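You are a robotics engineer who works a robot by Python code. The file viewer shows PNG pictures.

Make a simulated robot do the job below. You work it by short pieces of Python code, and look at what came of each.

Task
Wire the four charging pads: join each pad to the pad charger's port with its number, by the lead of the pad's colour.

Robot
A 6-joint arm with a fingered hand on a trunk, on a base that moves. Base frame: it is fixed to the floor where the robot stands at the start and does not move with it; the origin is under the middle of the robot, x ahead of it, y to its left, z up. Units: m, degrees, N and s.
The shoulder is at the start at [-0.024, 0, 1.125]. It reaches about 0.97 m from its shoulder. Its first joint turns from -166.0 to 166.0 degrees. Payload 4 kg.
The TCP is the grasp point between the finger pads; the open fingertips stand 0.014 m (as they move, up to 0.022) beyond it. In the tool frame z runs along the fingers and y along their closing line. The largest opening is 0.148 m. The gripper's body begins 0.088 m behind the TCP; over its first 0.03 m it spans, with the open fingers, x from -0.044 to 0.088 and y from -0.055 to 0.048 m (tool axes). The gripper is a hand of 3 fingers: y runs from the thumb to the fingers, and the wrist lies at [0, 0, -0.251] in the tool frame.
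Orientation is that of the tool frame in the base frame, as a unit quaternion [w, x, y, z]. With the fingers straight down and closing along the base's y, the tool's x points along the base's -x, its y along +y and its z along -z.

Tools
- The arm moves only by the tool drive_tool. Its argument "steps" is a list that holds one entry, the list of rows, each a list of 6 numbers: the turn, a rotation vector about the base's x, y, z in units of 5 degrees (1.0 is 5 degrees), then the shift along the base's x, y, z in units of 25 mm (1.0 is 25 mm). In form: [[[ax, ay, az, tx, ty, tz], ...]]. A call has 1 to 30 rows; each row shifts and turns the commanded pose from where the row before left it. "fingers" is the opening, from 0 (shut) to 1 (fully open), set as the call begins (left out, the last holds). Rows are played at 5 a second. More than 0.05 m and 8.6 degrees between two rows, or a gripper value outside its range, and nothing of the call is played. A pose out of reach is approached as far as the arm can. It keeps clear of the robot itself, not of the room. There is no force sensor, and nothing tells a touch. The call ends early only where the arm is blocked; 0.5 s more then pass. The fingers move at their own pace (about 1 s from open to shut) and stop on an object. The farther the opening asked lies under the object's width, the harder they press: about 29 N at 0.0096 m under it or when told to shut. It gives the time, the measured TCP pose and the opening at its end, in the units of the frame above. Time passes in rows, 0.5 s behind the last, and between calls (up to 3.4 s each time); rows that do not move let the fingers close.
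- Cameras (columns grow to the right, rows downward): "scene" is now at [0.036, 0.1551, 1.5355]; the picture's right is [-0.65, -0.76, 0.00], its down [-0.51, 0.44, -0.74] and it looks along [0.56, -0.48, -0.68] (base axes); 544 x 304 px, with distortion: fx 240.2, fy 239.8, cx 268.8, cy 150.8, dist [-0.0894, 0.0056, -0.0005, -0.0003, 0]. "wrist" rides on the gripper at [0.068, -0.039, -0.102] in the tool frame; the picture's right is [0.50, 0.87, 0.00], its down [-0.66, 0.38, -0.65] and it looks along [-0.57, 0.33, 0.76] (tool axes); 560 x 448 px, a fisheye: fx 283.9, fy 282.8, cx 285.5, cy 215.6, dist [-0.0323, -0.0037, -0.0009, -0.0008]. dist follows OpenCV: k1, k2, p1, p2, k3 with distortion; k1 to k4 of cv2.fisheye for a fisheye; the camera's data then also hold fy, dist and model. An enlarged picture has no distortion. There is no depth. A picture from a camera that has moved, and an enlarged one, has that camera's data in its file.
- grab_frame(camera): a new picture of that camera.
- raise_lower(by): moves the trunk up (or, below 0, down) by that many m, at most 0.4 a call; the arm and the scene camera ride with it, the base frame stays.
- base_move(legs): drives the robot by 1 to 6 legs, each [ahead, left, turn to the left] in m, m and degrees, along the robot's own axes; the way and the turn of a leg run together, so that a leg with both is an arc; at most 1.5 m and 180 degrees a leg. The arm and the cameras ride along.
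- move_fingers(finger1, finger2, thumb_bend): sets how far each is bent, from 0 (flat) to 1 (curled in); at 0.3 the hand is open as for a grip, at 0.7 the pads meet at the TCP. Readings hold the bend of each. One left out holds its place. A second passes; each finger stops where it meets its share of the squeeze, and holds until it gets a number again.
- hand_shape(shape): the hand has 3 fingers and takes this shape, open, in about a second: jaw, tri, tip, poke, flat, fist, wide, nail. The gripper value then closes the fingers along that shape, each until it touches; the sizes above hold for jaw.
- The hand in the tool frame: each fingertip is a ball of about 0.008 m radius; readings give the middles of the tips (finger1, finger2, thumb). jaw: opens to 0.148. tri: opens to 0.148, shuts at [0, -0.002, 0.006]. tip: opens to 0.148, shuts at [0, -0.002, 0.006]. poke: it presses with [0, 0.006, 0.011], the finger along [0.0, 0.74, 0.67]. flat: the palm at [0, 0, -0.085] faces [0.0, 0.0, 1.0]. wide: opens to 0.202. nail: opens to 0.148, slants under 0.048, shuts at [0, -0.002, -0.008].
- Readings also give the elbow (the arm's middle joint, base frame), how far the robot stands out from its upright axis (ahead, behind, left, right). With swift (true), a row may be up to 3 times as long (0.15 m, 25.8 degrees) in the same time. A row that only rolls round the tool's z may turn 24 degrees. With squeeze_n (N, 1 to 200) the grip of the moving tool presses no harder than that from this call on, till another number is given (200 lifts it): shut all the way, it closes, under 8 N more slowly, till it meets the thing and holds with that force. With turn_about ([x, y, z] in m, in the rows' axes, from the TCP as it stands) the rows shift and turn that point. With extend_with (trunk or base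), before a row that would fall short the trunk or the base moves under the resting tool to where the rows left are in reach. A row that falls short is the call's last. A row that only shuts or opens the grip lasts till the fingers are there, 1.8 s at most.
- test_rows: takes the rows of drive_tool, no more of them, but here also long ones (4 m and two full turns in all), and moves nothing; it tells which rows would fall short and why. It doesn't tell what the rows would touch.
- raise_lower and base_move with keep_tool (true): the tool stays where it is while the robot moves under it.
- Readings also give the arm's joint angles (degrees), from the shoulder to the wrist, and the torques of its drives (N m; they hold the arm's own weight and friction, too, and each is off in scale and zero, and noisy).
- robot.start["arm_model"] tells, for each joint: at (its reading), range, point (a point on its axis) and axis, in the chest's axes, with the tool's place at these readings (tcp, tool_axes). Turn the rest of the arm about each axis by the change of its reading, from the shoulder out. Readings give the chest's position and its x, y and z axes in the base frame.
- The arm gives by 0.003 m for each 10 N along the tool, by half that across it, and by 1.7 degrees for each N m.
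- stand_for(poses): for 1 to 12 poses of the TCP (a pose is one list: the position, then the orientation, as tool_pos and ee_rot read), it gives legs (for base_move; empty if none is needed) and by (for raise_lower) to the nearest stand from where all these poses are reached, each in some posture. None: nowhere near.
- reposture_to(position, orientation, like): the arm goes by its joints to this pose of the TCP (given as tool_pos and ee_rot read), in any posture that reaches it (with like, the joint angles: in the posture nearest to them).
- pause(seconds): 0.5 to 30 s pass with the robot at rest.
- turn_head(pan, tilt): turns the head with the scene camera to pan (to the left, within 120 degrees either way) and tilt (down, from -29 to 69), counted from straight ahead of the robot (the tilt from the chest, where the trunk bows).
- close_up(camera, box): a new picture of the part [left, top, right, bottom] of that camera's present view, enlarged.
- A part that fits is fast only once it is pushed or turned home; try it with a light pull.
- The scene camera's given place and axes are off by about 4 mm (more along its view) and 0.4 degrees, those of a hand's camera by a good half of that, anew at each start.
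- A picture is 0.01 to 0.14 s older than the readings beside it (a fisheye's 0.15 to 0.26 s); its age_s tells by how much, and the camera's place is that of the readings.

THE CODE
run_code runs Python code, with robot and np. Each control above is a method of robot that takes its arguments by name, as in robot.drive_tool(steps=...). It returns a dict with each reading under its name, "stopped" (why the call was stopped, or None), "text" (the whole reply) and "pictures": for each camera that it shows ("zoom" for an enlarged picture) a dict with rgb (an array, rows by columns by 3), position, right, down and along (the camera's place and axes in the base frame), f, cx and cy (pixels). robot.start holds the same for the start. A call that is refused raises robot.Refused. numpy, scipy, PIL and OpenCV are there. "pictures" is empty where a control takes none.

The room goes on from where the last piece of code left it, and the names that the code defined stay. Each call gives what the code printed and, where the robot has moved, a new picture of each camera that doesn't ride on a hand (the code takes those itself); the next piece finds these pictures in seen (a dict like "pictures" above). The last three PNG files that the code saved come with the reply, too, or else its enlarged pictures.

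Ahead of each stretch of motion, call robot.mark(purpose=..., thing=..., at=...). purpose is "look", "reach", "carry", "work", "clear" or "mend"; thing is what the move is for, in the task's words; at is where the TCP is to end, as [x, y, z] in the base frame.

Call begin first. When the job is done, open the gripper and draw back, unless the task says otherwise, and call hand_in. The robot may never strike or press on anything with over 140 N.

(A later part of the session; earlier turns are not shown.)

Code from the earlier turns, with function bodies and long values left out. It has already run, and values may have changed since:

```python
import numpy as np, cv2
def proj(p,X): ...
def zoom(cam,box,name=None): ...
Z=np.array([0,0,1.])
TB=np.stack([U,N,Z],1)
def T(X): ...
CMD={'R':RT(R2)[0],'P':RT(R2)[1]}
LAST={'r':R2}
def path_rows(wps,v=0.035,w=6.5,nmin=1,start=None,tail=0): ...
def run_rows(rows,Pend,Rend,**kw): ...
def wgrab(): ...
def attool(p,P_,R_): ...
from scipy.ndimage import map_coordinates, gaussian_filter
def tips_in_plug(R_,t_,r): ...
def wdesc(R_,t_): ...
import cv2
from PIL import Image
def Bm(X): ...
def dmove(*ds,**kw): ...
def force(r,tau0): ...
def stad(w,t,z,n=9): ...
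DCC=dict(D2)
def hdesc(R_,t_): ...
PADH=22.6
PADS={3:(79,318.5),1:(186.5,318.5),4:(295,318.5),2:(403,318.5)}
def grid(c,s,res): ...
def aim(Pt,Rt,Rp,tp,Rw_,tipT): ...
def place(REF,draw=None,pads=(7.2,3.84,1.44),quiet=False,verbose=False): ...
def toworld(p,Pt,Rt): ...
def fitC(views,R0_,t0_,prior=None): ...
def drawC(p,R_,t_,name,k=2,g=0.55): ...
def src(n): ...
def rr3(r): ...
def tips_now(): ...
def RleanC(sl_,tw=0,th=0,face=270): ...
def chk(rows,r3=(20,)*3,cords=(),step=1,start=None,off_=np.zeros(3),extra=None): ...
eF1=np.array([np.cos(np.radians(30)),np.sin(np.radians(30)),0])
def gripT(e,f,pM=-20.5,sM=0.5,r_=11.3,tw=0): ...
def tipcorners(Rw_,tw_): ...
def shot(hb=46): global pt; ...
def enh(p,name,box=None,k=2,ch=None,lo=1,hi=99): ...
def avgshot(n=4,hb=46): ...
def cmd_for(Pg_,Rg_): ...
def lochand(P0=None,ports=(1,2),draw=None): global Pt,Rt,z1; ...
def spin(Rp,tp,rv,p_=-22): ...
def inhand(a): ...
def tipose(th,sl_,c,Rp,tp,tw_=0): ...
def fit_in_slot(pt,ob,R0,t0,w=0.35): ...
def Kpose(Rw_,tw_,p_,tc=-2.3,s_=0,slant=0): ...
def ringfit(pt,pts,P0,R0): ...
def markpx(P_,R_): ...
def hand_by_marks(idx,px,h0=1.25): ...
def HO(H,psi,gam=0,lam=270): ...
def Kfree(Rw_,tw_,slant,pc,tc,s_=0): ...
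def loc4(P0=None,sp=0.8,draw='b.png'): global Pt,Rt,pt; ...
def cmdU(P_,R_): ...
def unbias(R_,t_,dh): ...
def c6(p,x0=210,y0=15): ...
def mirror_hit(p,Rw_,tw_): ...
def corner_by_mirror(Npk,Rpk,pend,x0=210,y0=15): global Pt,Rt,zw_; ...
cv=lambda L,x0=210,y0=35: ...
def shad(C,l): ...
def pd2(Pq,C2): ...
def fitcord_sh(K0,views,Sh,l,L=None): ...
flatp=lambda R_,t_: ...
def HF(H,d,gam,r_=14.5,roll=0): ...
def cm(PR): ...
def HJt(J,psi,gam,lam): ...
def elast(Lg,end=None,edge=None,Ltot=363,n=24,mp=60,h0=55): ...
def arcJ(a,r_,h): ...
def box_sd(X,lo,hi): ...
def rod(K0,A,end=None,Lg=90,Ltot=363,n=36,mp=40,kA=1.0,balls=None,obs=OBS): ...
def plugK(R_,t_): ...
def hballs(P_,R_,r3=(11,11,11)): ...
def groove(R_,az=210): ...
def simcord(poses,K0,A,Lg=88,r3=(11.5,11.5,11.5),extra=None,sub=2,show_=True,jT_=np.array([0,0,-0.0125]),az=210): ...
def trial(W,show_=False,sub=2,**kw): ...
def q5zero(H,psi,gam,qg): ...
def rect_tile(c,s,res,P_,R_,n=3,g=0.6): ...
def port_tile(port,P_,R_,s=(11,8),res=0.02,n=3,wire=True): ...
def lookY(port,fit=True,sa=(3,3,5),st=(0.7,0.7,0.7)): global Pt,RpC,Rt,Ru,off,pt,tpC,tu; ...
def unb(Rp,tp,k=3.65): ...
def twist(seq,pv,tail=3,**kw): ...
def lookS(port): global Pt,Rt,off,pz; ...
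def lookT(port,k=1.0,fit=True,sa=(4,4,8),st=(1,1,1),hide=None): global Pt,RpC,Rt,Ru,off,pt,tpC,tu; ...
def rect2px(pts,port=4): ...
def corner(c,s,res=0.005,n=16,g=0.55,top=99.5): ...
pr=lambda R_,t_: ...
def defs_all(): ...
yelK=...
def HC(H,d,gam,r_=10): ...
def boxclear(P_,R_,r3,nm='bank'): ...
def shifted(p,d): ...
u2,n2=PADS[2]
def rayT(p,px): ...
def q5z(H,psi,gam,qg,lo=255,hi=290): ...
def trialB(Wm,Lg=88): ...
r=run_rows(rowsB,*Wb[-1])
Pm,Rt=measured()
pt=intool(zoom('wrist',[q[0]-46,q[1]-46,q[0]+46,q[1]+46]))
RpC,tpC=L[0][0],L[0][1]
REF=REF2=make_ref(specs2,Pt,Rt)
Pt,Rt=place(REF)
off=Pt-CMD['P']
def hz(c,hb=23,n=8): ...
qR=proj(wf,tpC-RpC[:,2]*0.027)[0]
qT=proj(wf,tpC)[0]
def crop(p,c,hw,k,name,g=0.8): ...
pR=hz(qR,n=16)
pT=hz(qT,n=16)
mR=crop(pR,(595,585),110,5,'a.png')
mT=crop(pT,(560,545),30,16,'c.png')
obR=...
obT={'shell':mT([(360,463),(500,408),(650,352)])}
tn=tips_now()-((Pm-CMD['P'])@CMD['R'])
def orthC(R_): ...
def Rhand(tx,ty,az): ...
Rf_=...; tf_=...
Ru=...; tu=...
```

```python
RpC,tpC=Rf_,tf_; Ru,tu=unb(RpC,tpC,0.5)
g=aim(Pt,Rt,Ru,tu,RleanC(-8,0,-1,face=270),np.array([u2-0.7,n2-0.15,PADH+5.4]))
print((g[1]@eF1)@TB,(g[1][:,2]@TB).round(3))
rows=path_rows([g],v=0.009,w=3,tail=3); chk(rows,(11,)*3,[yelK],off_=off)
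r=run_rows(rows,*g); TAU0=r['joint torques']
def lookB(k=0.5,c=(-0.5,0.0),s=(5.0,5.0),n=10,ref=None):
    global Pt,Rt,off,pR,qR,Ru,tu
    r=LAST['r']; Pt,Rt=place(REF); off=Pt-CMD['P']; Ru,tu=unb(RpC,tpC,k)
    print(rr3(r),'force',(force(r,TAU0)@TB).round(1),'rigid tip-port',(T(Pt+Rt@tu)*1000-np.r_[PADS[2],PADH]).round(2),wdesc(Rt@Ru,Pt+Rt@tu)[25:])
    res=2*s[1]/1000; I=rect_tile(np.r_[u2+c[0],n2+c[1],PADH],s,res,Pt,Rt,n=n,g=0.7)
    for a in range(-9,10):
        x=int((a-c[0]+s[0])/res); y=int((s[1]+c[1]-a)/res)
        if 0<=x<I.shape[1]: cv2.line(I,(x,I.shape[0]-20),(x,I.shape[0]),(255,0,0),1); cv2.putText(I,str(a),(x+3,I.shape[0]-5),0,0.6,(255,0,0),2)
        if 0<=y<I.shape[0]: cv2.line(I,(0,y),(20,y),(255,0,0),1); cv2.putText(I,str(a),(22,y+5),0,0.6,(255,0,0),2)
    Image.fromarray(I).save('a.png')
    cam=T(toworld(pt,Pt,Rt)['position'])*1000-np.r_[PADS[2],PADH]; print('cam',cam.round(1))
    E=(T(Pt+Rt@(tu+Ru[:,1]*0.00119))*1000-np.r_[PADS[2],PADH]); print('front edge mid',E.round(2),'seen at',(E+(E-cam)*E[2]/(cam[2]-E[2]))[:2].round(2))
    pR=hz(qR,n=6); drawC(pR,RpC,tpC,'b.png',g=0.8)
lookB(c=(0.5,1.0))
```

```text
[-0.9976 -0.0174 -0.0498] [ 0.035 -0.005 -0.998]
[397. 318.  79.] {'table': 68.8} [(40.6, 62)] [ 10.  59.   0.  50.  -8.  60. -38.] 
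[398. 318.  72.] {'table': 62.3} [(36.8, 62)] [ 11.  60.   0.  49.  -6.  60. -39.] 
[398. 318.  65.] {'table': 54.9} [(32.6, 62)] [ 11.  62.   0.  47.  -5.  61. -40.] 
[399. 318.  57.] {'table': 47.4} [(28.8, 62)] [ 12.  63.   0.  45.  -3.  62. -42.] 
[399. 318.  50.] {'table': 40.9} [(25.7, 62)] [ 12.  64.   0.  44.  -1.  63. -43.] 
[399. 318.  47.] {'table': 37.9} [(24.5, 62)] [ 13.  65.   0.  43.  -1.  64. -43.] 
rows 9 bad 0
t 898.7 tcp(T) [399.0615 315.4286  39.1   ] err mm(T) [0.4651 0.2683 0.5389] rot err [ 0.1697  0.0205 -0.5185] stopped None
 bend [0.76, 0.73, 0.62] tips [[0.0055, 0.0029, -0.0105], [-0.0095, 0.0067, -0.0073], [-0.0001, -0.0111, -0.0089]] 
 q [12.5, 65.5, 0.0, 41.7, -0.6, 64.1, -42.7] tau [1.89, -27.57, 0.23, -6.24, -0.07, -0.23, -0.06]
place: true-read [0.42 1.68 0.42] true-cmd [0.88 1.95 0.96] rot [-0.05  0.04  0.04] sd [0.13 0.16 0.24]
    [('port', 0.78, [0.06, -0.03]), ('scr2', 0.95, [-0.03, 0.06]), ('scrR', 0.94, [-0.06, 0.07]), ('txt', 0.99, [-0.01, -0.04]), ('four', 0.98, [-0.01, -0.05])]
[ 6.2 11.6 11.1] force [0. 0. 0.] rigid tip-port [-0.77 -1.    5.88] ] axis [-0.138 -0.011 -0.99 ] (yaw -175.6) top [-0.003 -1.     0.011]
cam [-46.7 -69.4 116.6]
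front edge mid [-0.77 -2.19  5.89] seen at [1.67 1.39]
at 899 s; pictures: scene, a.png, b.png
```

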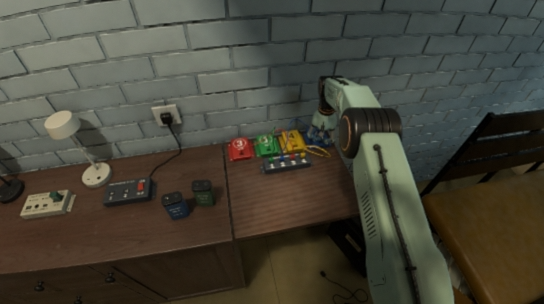

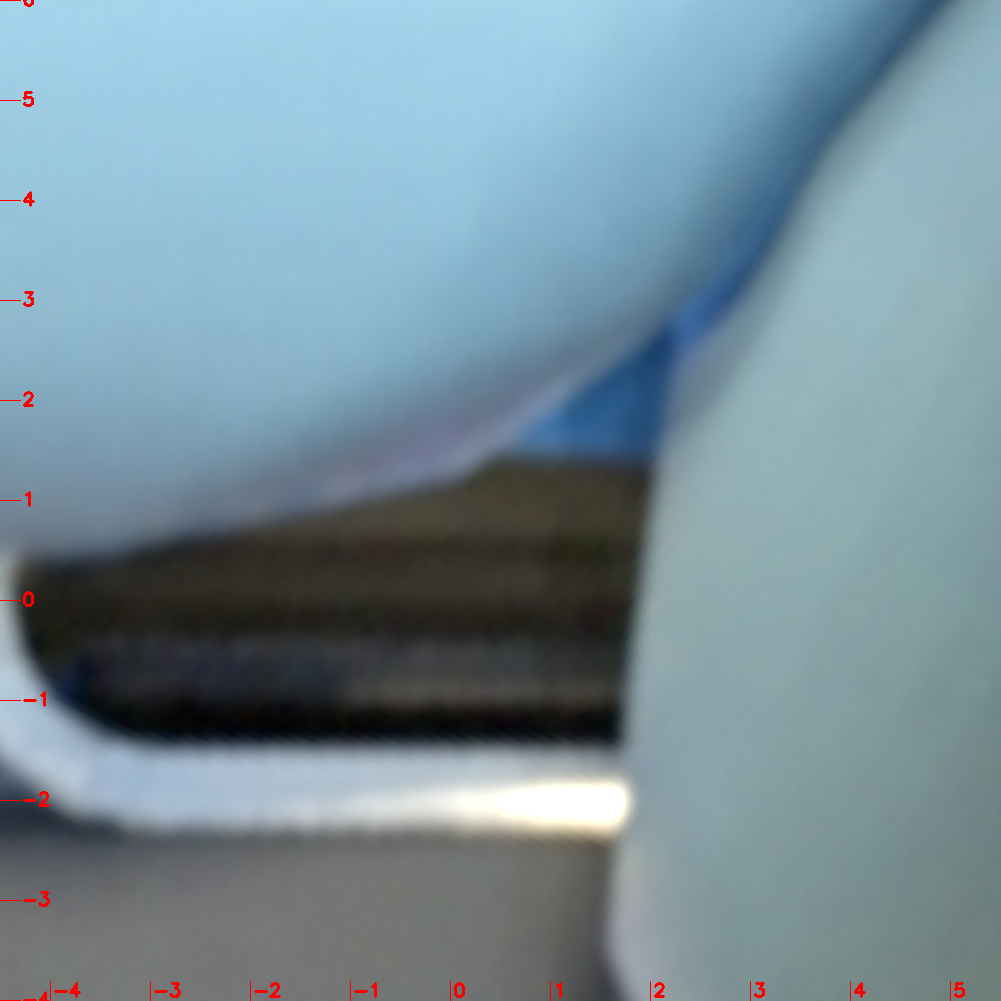

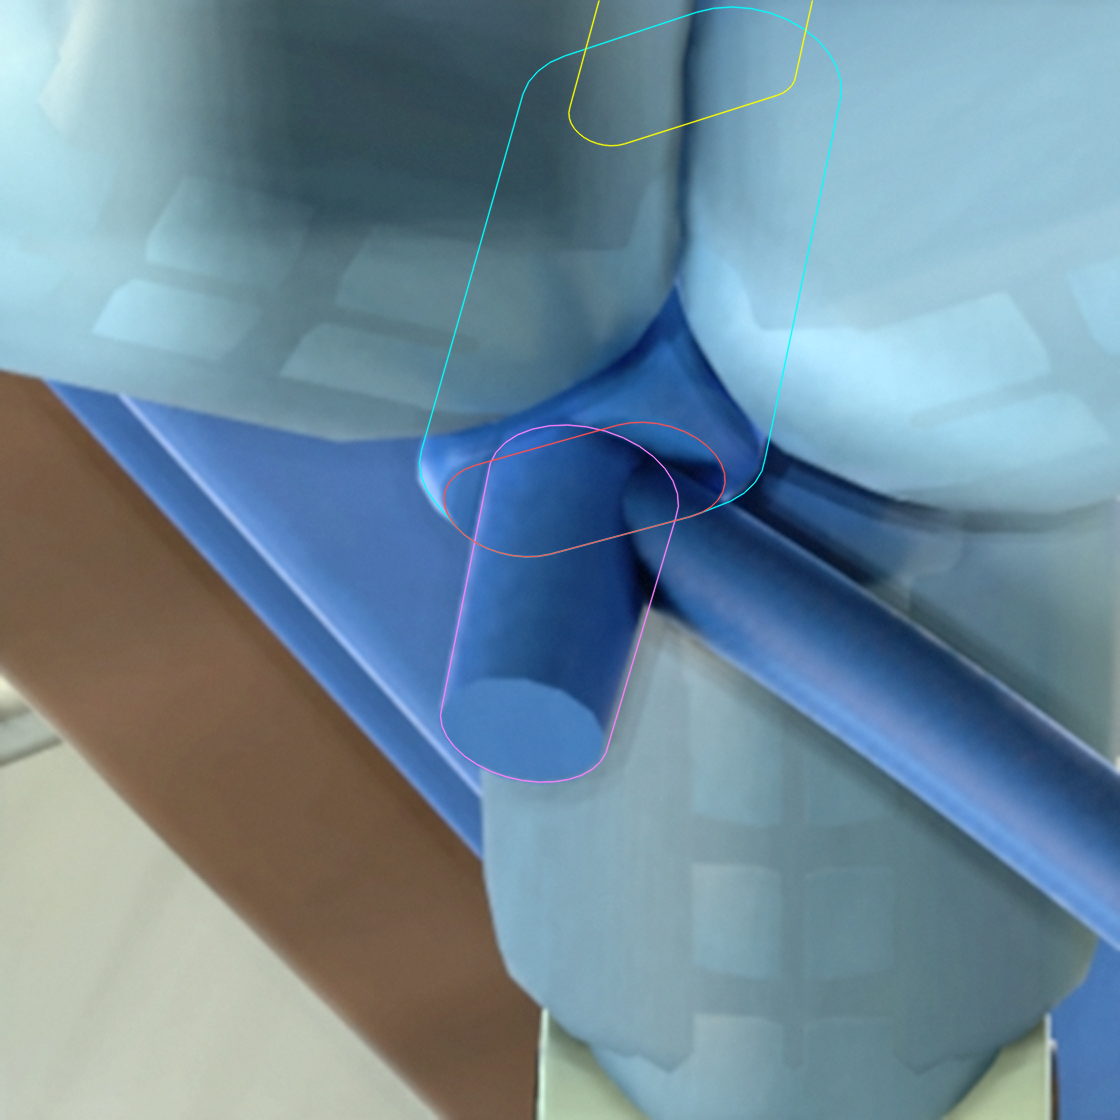

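```python
robot.mark(purpose='work',thing="small plug of the blue lead into pad 2's port",at=[float(x) for x in CMD['P']-Z*0.013])
r=dmove([0.1,0.7,-2.0],[0,0.2,-1.7],[0,0,-0.8],tail=3)
lookB(c=(-0.5,-0.5),s=(4,4))
```

```text
t 900.0 tcp(T) [399.5659 317.8833  34.4   ] err mm(T) [0.8695 1.823  0.3389] rot err [ 0.1697  0.0205 -0.5185] stopped None
 bend [0.76, 0.73, 0.62] tips [[0.0055, 0.0029, -0.0105], [-0.0095, 0.0067, -0.0073], [-0.0001, -0.0111, -0.0089]] 
 q [12.5, 66.2, 0.0, 41.0, -0.7, 64.1, -42.7] tau [1.9, -27.24, 0.19, -6.71, -0.05, -0.2, -0.1]
place: true-read [ 0.1  -0.13  0.62] true-cmd [0.97 1.7  0.96] rot [-0.11  0.01  0.04] sd [0.12 0.19 0.3 ]
    [('port', 0.62, [0.15, -0.08]), ('scr2', 0.96, [0.01, 0.03]), ('scrR', 0.94, [-0.04, 0.04]), ('txt', 0.99, [0.0, -0.05]), ('four', 0.99, [-0.0, 0.01])]
[ 6.2 11.6 11.1] force [-0.   0.  -0.7] rigid tip-port [-0.57 -0.37  1.38] ] axis [-0.137 -0.012 -0.99 ] (yaw -175.1) top [-0.003 -1.     0.012]
cam [-46.6 -68.7 112.1]
front edge mid [-0.58 -1.56  1.39] seen at [ 0.   -0.71]
at 900 s; pictures: scene, a.png, b.png
```

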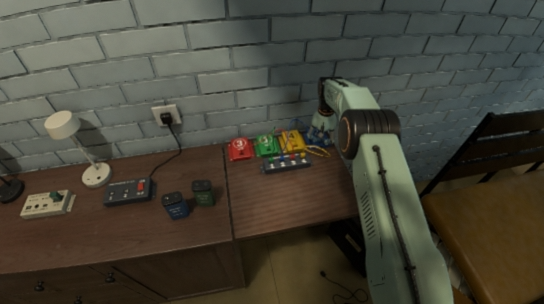

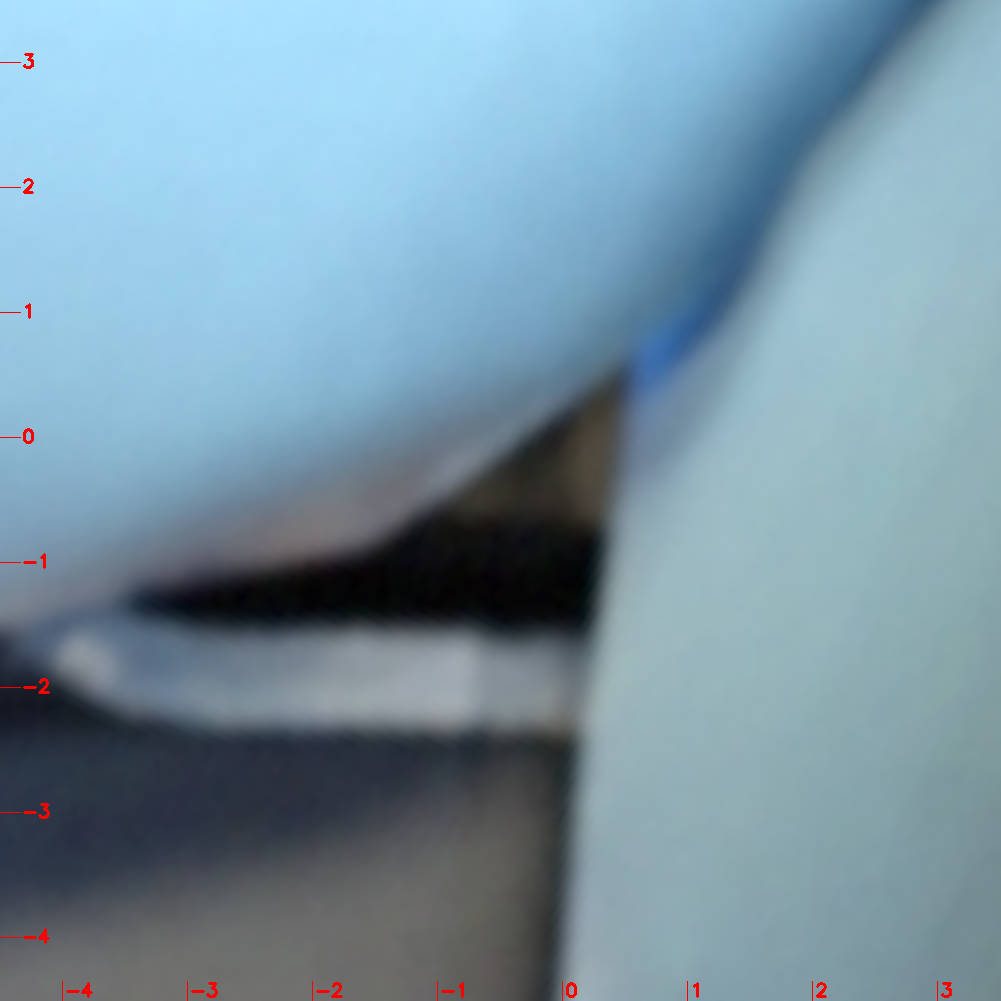

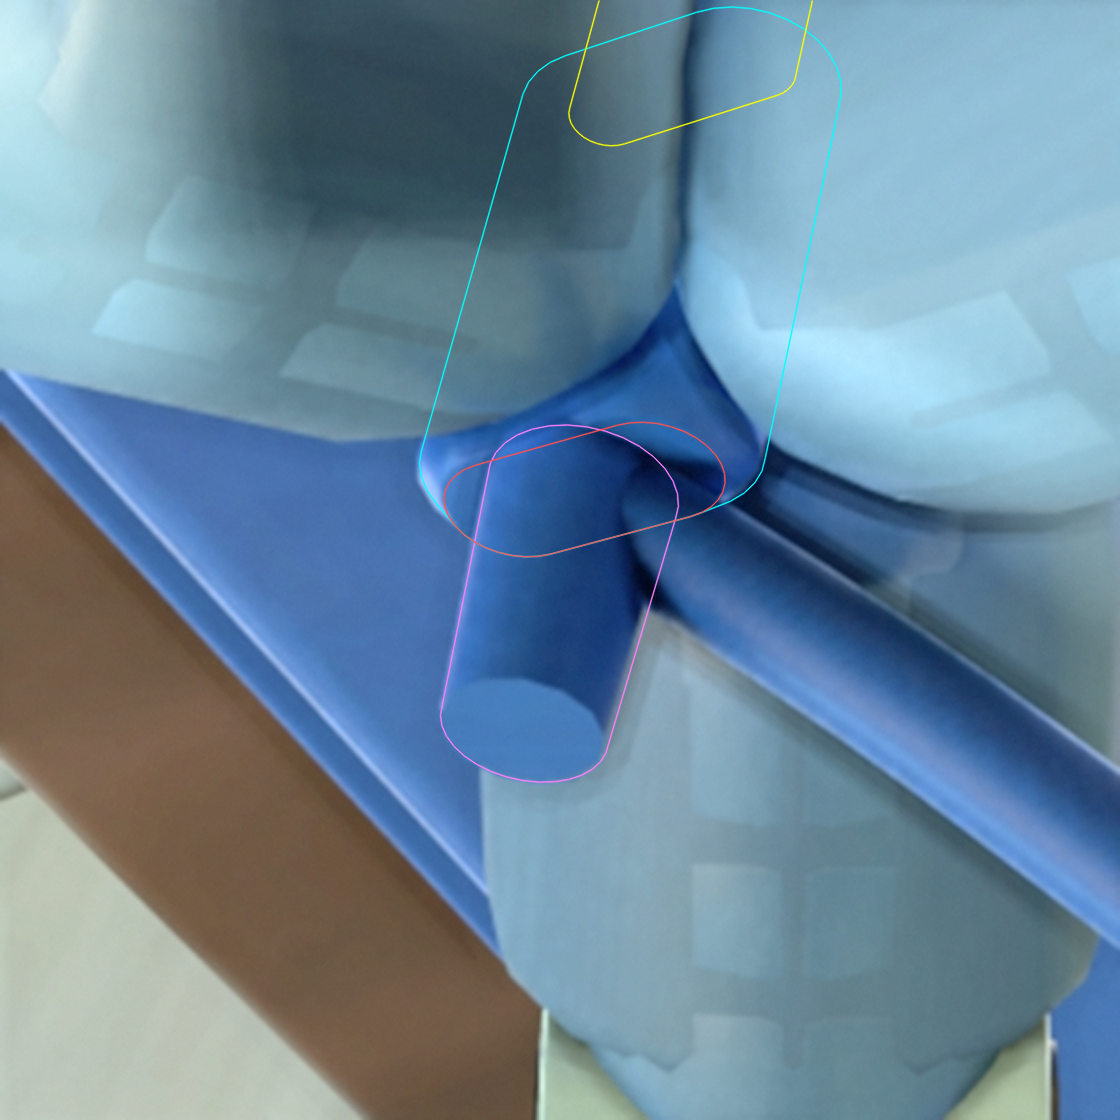

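```python
def fine(c,s,n=30,top=0.45,g=0.8,name='a.png',port=2):
    res=2*s[1]/1000; wf=wgrab(); cc=np.r_[PADS[port][0]+c[0],PADS[port][1]+c[1],PADH]; X,sh=grid(cc,s,res); q0=proj(attool(wf,Pt,Rt),Bm(cc)[0])[0]; acc=0
    for i in range(n):
        pz=zoom('wrist',[q0[0]-23,q0[1]-23,q0[0]+23,q0[1]+23]); acc=acc+pz['rgb'].astype(np.float32)
    q=proj(attool(pz,Pt,Rt),X); I=np.stack([map_coordinates(acc[...,k]/n,[q[:,1],q[:,0]],order=3,mode='nearest') for k in range(3)],1).reshape(*sh,3)[::-1]
    I=np.ascontiguousarray((255*np.clip(I/(top*np.percentile(I.max(2),99.5)),0,1)**g).astype(np.uint8))
    for a in np.arange(-9,10,0.5):
        x=int((a-c[0]+s[0])/res); y=int((s[1]+c[1]-a)/res)
        if 0<=x<I.shape[1]: cv2.line(I,(x,I.shape[0]-20),(x,I.shape[0]),(255,0,0),1); cv2.putText(I,str(a),(x+3,I.shape[0]-5),0,0.5,(255,0,0),1)
        if 0<=y<I.shape[0]: cv2.line(I,(0,y),(20,y),(255,0,0),1); cv2.putText(I,str(a),(22,y+5),0,0.5,(255,0,0),1)
    Image.fromarray(I).save(name)
fine((-0.7,-1.5),(2.2,2.5))
```

```text
at 900 s; pictures: a.png
```

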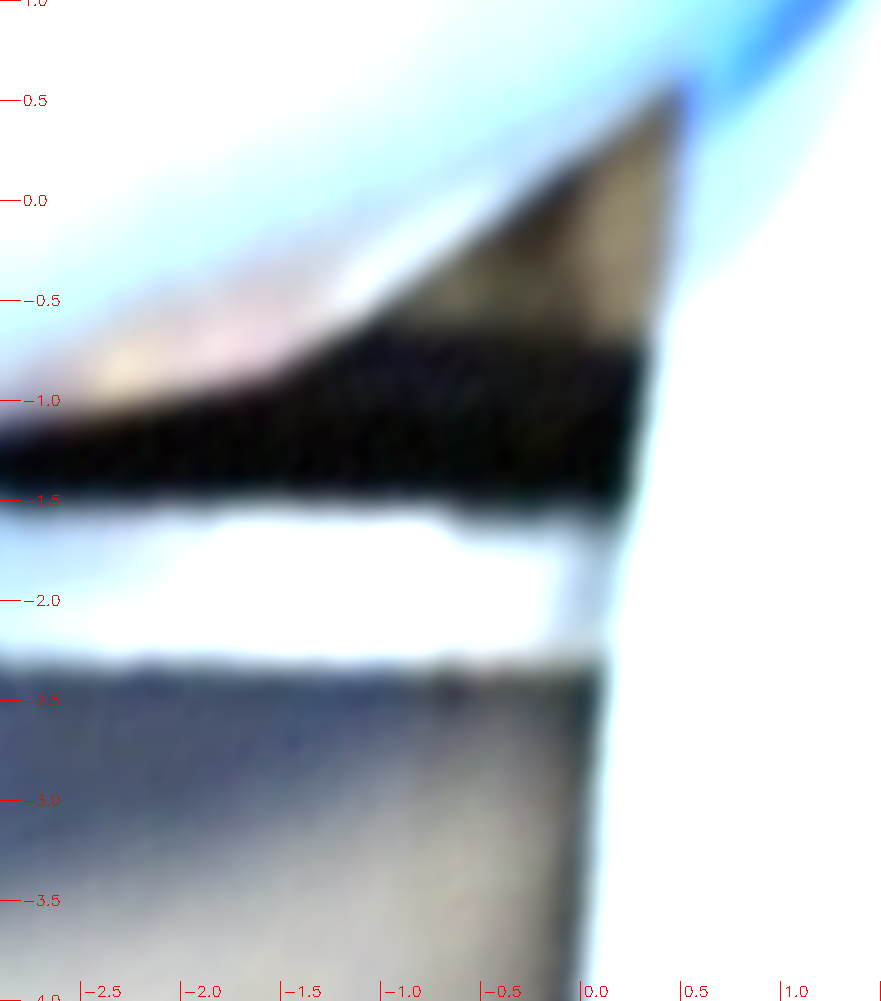

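```python
r=dmove([0.1,0.35,-0.5],[0.1,0.05,-0.55],tail=3)
lookB(c=(-0.5,-0.5),s=(4,4),n=2); fine((-0.7,-1.5),(2.2,2.5),n=16,top=0.7)
```

```text
t 901.1 tcp(T) [398.6254 318.2232  33.5   ] err mm(T) [-0.271   1.7629  0.4889] rot err [ 0.1697  0.0205 -0.5185] stopped None
 bend [0.76, 0.73, 0.62] tips [[0.0055, 0.0029, -0.0105], [-0.0095, 0.0067, -0.0073], [0.0003, -0.0102, -0.0093]] 
 q [12.5, 66.3, 0.0, 41.0, -0.7, 64.0, -42.7] tau [2.52, -25.8, 0.58, -6.31, -0.09, -0.14, -0.08]
place: true-read [ 1.04 -0.37  0.32] true-cmd [0.77 1.39 0.81] rot [-0.06  0.03  0.01] sd [0.12 0.2  0.37]
    [('scr2', 0.96, [-0.02, 0.02]), ('scrR', 0.95, [-0.03, -0.01]), ('txt', 0.99, [0.01, -0.03]), ('four', 0.98, [0.02, 0.05])]
[ 6.2 11.6 10.2] force [-0.1 -0.6  0.7] rigid tip-port [-0.58 -0.27  0.18] ] axis [-0.137 -0.011 -0.99 ] (yaw -175.5) top [-0.004 -1.     0.011]
cam [-46.6 -68.7 110.9]
front edge mid [-0.58 -1.46  0.19] seen at [-0.5  -1.34]
at 901 s; pictures: scene, b.png, a.png
```

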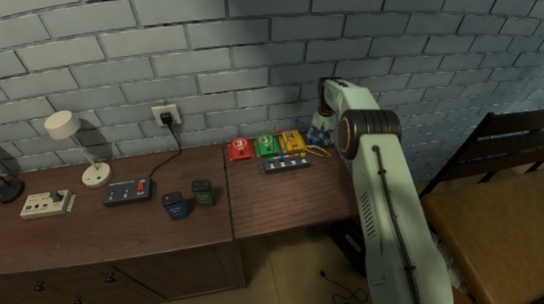

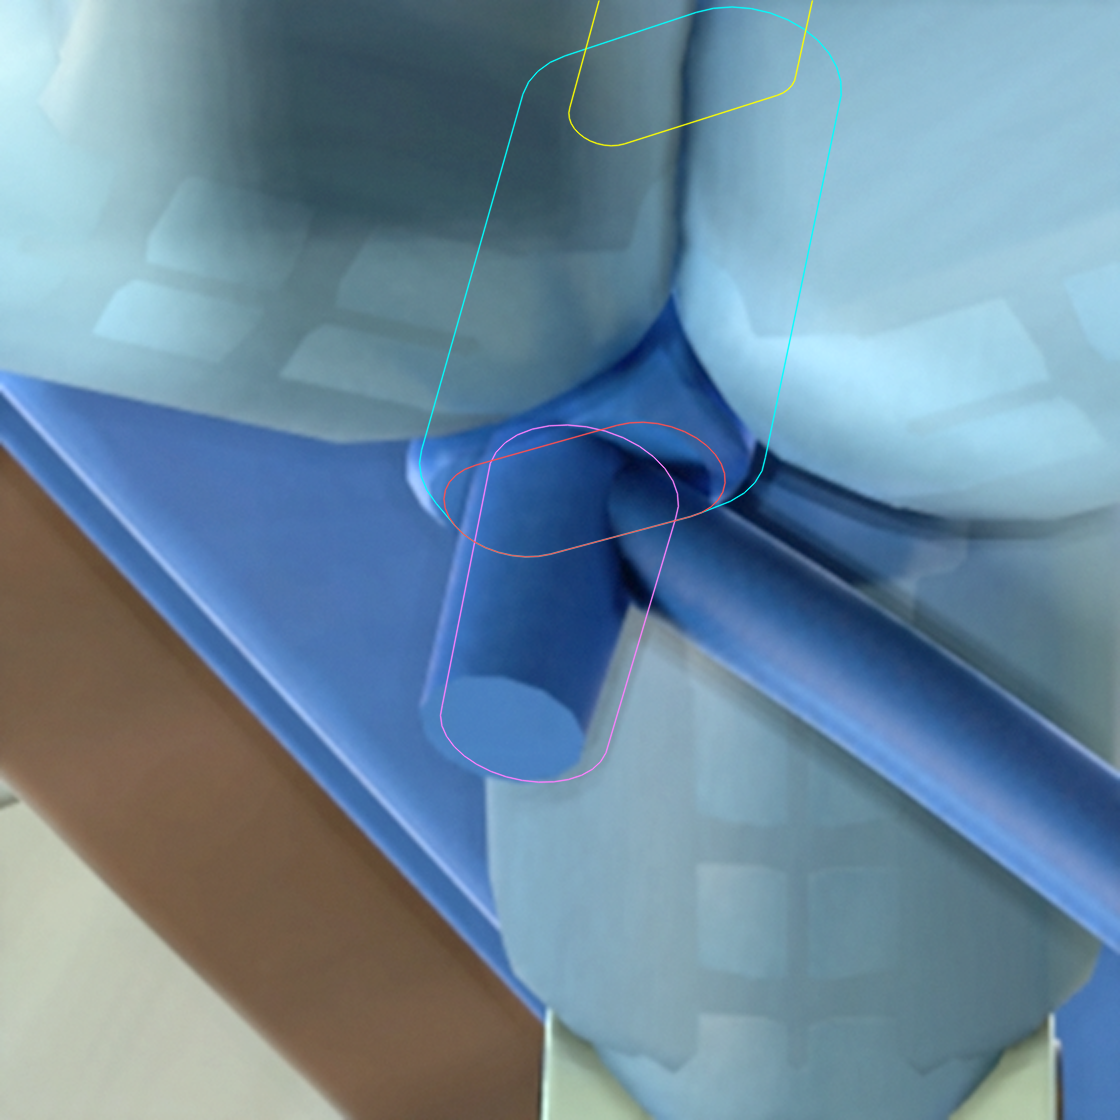

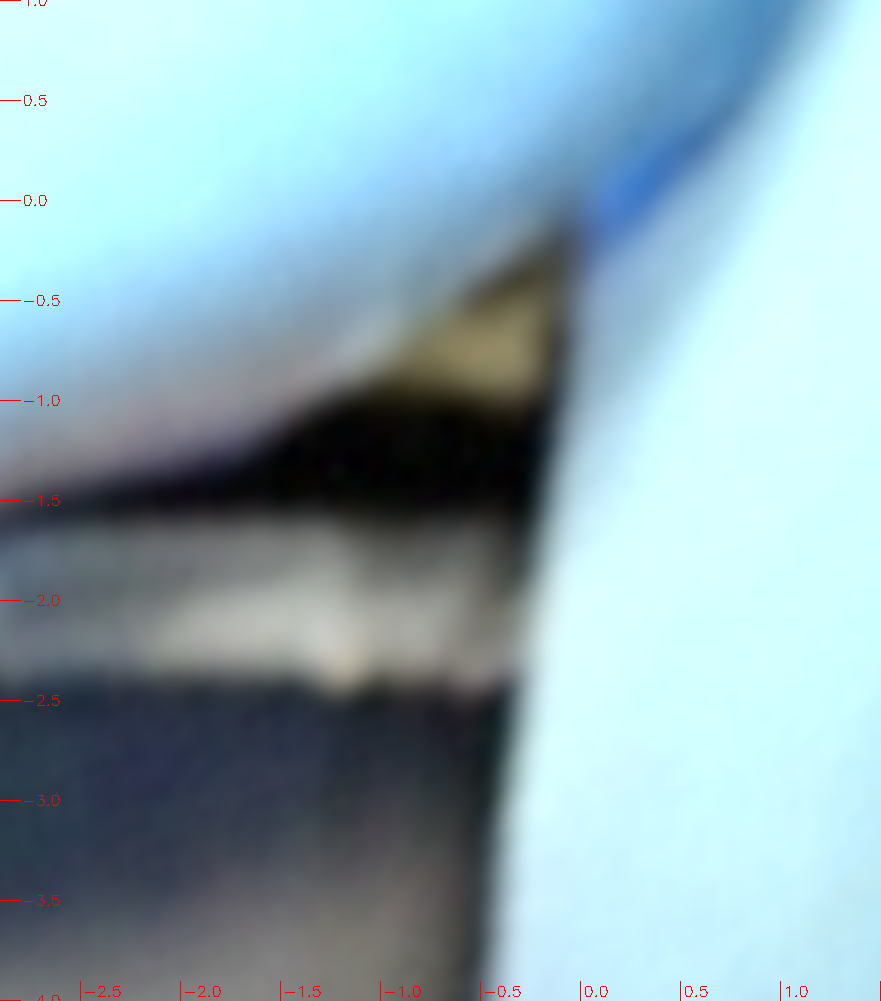

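```python
pR=hz(qR,n=10); mR=crop(pR,(595,585),110,5,'a.png')
def edge_obs(seen,port=2):
    X=Bm(np.array([[PADS[port][0]+a,PADS[port][1]+b,PADH] for a,b in seen])); return [tuple(p) for p in (proj(toworld(pT,Pt,Rt),X)+0.5)*2-0.5]
print(edge_obs([(-0.9,-0.95),(-0.3,-1.01)]),obT)
```

```text
[(np.float64(569.1846370073064), np.float64(540.3243123021373)), (np.float64(552.4598642459152), np.float64(545.9819846233831))] {'shell': [(544.5625, 541.4375), (562.0625, 534.5625), (580.8125, 527.5625)]}
at 901 s; pictures: a.png
```

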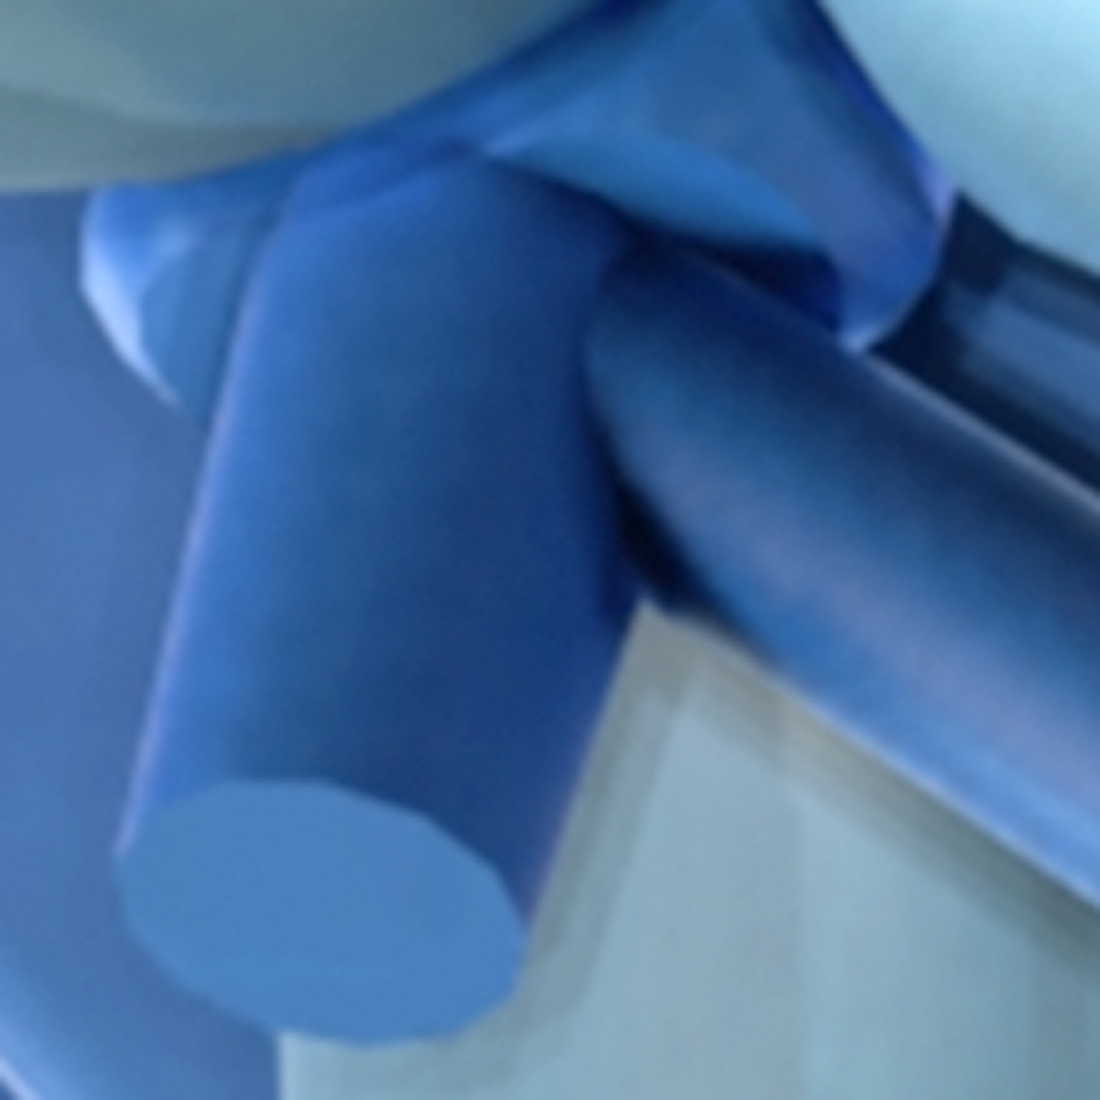

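```python
obR2={'end':mR([(117,872),(135,832),(172,803),(235,781),(325,784),(415,814),(490,868),(525,932),(515,995),(458,1035),(365,1048),(275,1031),(192,990),(133,930)]),
 'rel':mR([(213,430),(172,630),(130,815),(638,612),(585,770),(535,910)]),
 'rear':mR([(138,320),(150,285),(185,255),(250,228),(525,147),(605,134),(685,145),(765,185),(818,238),(843,295),(165,382)]),
 'body':mR([(93,195),(79,245),(86,297),(143,380),(952,205),(936,272),(903,317),(860,348)])}
obT2={'shell':edge_obs([(-0.9,-0.95),(-0.3,-1.01)])}
R1,t1,s=fitC([(pR,obR2,1.0),(pT,obT2,0.5)],RpC,tpC); print(hdesc(R1,t1),s.sd.round(2),round(s.cost,1))
def rim(Rp,tp,port=2):
    X=T(Pt+(tp+stad(DCC['sw'],DCC['st'],0)/1000@Rp.T)@Rt.T)*1000-np.r_[PADS[port],PADH]
    i=X[:,2].argmin(); return 'centre %s low %s u[%.2f %.2f] n[%.2f %.2f]'%(X.mean(0).round(2),X[i].round(2),X[:,0].min(),X[:,0].max(),X[:,1].min(),X[:,1].max())
for k in (0,0.5,1.0):
    Ru,tu=unb(R1,t1,k); print(k,rim(Ru,tu),tips_in_plug(Ru,tu,r).round(1).tolist())
print(wdesc(Rt@Ru,Pt+Rt@tu))
```

```text
tool tip [-2.83 -0.53 11.32] axis tilt x 9.50 y 5.24 normal az -58.9 [0.25 0.11 0.35 0.27 0.32 0.88] 24.1
0 centre [-0.35  0.13  0.04] low [ 3.66  0.08 -0.56] u[-4.36 3.66] n[-1.09 1.34] [[-12.9, 1.5, -19.7], [-1.6, -9.5, -18.7], [-1.6, 10.0, -20.6]]
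0.5 centre [-0.53 -0.13  0.43] low [ 3.49 -0.17 -0.17] u[-4.54 3.49] n[-1.35 1.09] [[-12.6, 1.3, -19.4], [-1.4, -9.8, -18.4], [-1.4, 9.8, -20.2]]
1.0 centre [-0.7  -0.39  0.83] low [ 3.31 -0.43  0.23] u[-4.71 3.31] n[-1.60 0.83] [[-12.4, 1.0, -19.0], [-1.1, -10.0, -18.0], [-1.1, 9.5, -19.9]]
tip [402.5  318.46  23.43] axis [-0.147  0.008 -0.989] (yaw 177.0) top [-0.011 -1.    -0.006]
at 901 s; pictures: none, as the robot has not moved
```

```python
RpC,tpC=R1,t1
r=dmove([0,0.4,0.0],[0,0,-0.7],tail=3)
lookB(k=0.7,c=(-0.5,-0.5),s=(4,4),n=2); fine((-0.7,-1.5),(2.2,2.5),n=16,top=0.7); print(rim(Ru,tu))
```

```text
t 902.2 tcp(T) [398.9044 317.9947  31.9   ] err mm(T) [ 0.008   1.1345 -0.4111] rot err [ 0.1697  0.0205 -0.5185] stopped None
 bend [0.76, 0.73, 0.62] tips [[0.0055, 0.0029, -0.0105], [-0.0095, 0.0067, -0.0073], [0.0003, -0.0102, -0.0093]] 
 q [12.5, 66.7, 0.0, 40.4, -0.7, 64.3, -42.7] tau [1.71, -26.49, 0.16, -6.85, -0.01, -0.46, -0.11]
place: true-read [0.96 0.5  1.39] true-cmd [0.97 1.63 0.98] rot [-0.1   0.01  0.03] sd [0.12 0.19 0.31]
    [('port', 0.52, [0.12, -0.1]), ('scr2', 0.97, [0.01, 0.01]), ('scrR', 0.94, [-0.04, 0.05]), ('txt', 0.99, [0.01, -0.05]), ('four', 0.99, [-0.01, 0.02])]
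[ 6.2 11.6 10.2] force [1.1 0.3 0.4] rigid tip-port [-0.39  0.41  0.06] ] axis [-0.147  0.007 -0.989] (yaw 177.3) top [-0.011 -1.    -0.005]
cam [-46.4 -68.  110.4]
front edge mid [-0.41 -0.78  0.05] seen at [-0.38 -0.75]
centre [-0.39  0.41  0.06] low [ 3.62  0.37 -0.54] u[-4.41 3.62] n[-0.81 1.62]
at 902 s; pictures: scene, b.png, a.png
```

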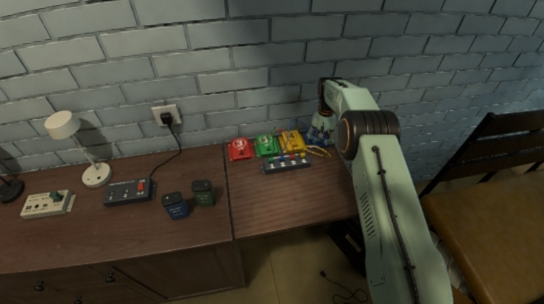

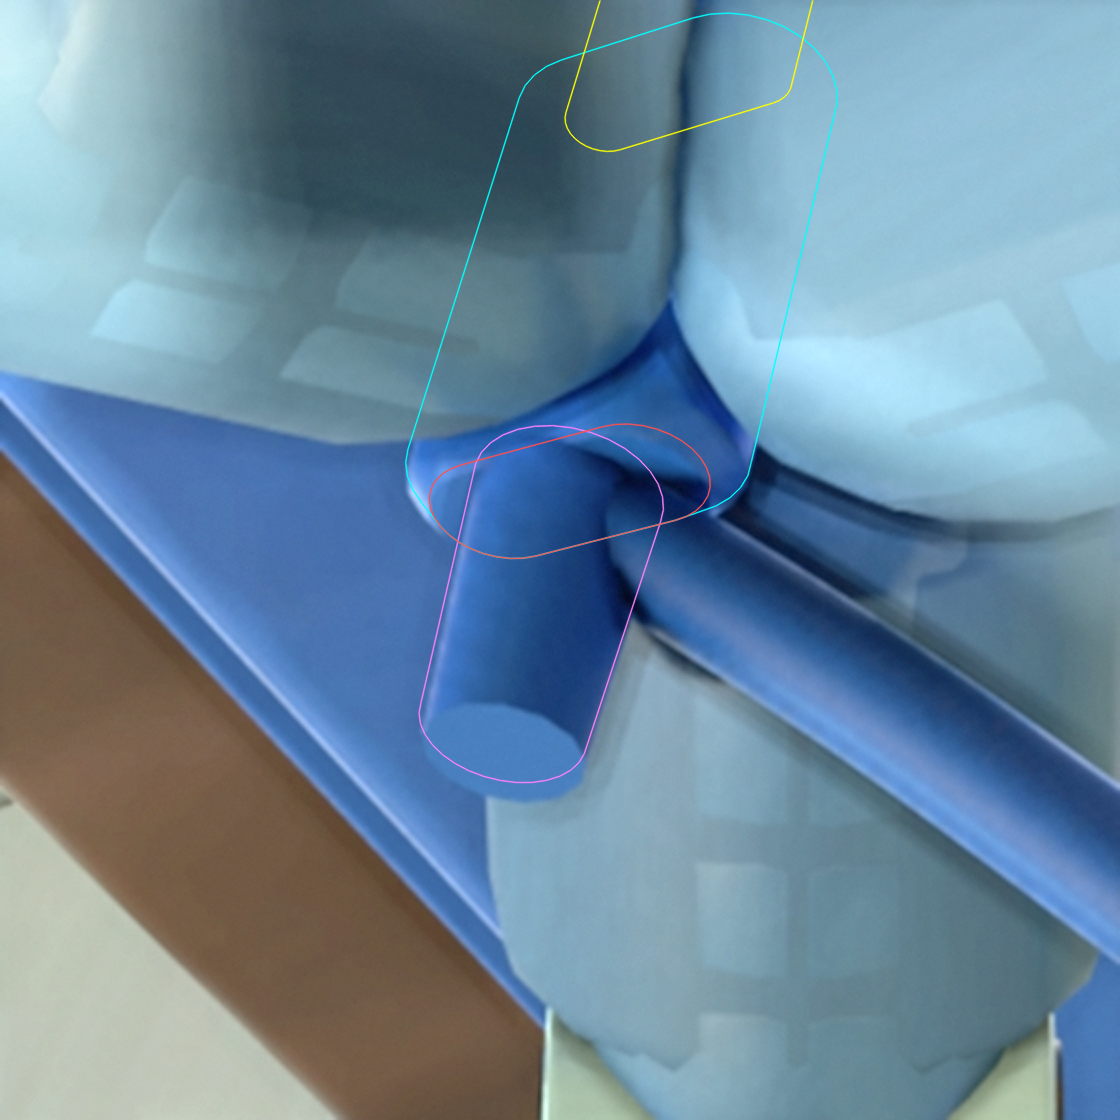

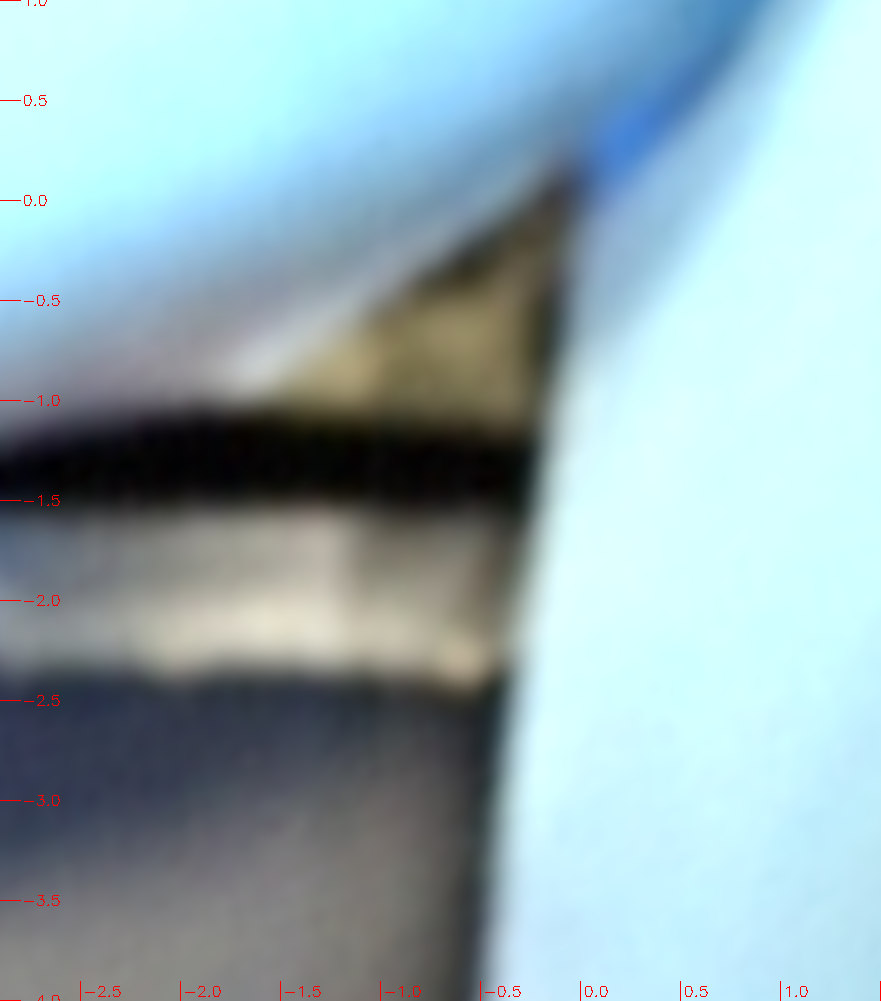

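```python
Xc=Bm([u2+3.6,n2-0.1,PADH-0.25])[0]; pvR=Rt.T@(Xc-Pt)
r=twist([([0,0,0],[0.4,-0.1,-0.35]),([0,-2,0],[0.6,-0.15,-0.7]),([0,-4,0],[0.6,-0.15,-0.95])],pvR)
lookB(k=0.7,c=(-0.5,-0.5),s=(4,4),n=2); fine((-0.2,-1.5),(2.5,2.5),n=16,top=0.7); print(rim(Ru,tu))
```

```text
t 903.5 tcp(T) [400.3681 318.3377  32.2   ] err mm(T) [1.614  1.6274 1.3425] rot err [-0.0897 -0.1788 -0.2092] stopped None
 bend [0.76, 0.73, 0.62] tips [[0.005, 0.0032, -0.0109], [-0.0095, 0.0067, -0.0073], [-0.0007, -0.0103, -0.0085]] 
 q [11.1, 65.8, 0.0, 42.5, -5.4, 62.5, -39.5] tau [2.32, -24.88, 0.33, -6.04, -0.19, -0.21, -0.16]
place: true-read [-0.77 -0.03  0.55] true-cmd [0.84 1.59 1.9 ] rot [ 0.07  0.12 -0.05] sd [0.12 0.2  0.35]
    [('scr2', 0.95, [0.06, -0.01]), ('scrR', 0.94, [-0.03, 0.03]), ('txt', 0.99, [-0.03, -0.02]), ('four', 0.98, [0.02, -0.01])]
[ 5.9 11.6 10.3] force [ 0.3 -0.7  2. ] rigid tip-port [ 0.08  0.21 -0.24] ] axis [-0.076  0.004 -0.997] (yaw 176.7) top [-0.006 -1.    -0.004]
cam [-53.4 -68.1 106.7]
front edge mid [ 0.07 -0.98 -0.24] seen at [-0.05 -1.14]
centre [ 0.08  0.21 -0.24] low [ 4.13  0.18 -0.55] u[-3.96 4.13] n[-1.00 1.42]
at 904 s; pictures: scene, b.png, a.png
```

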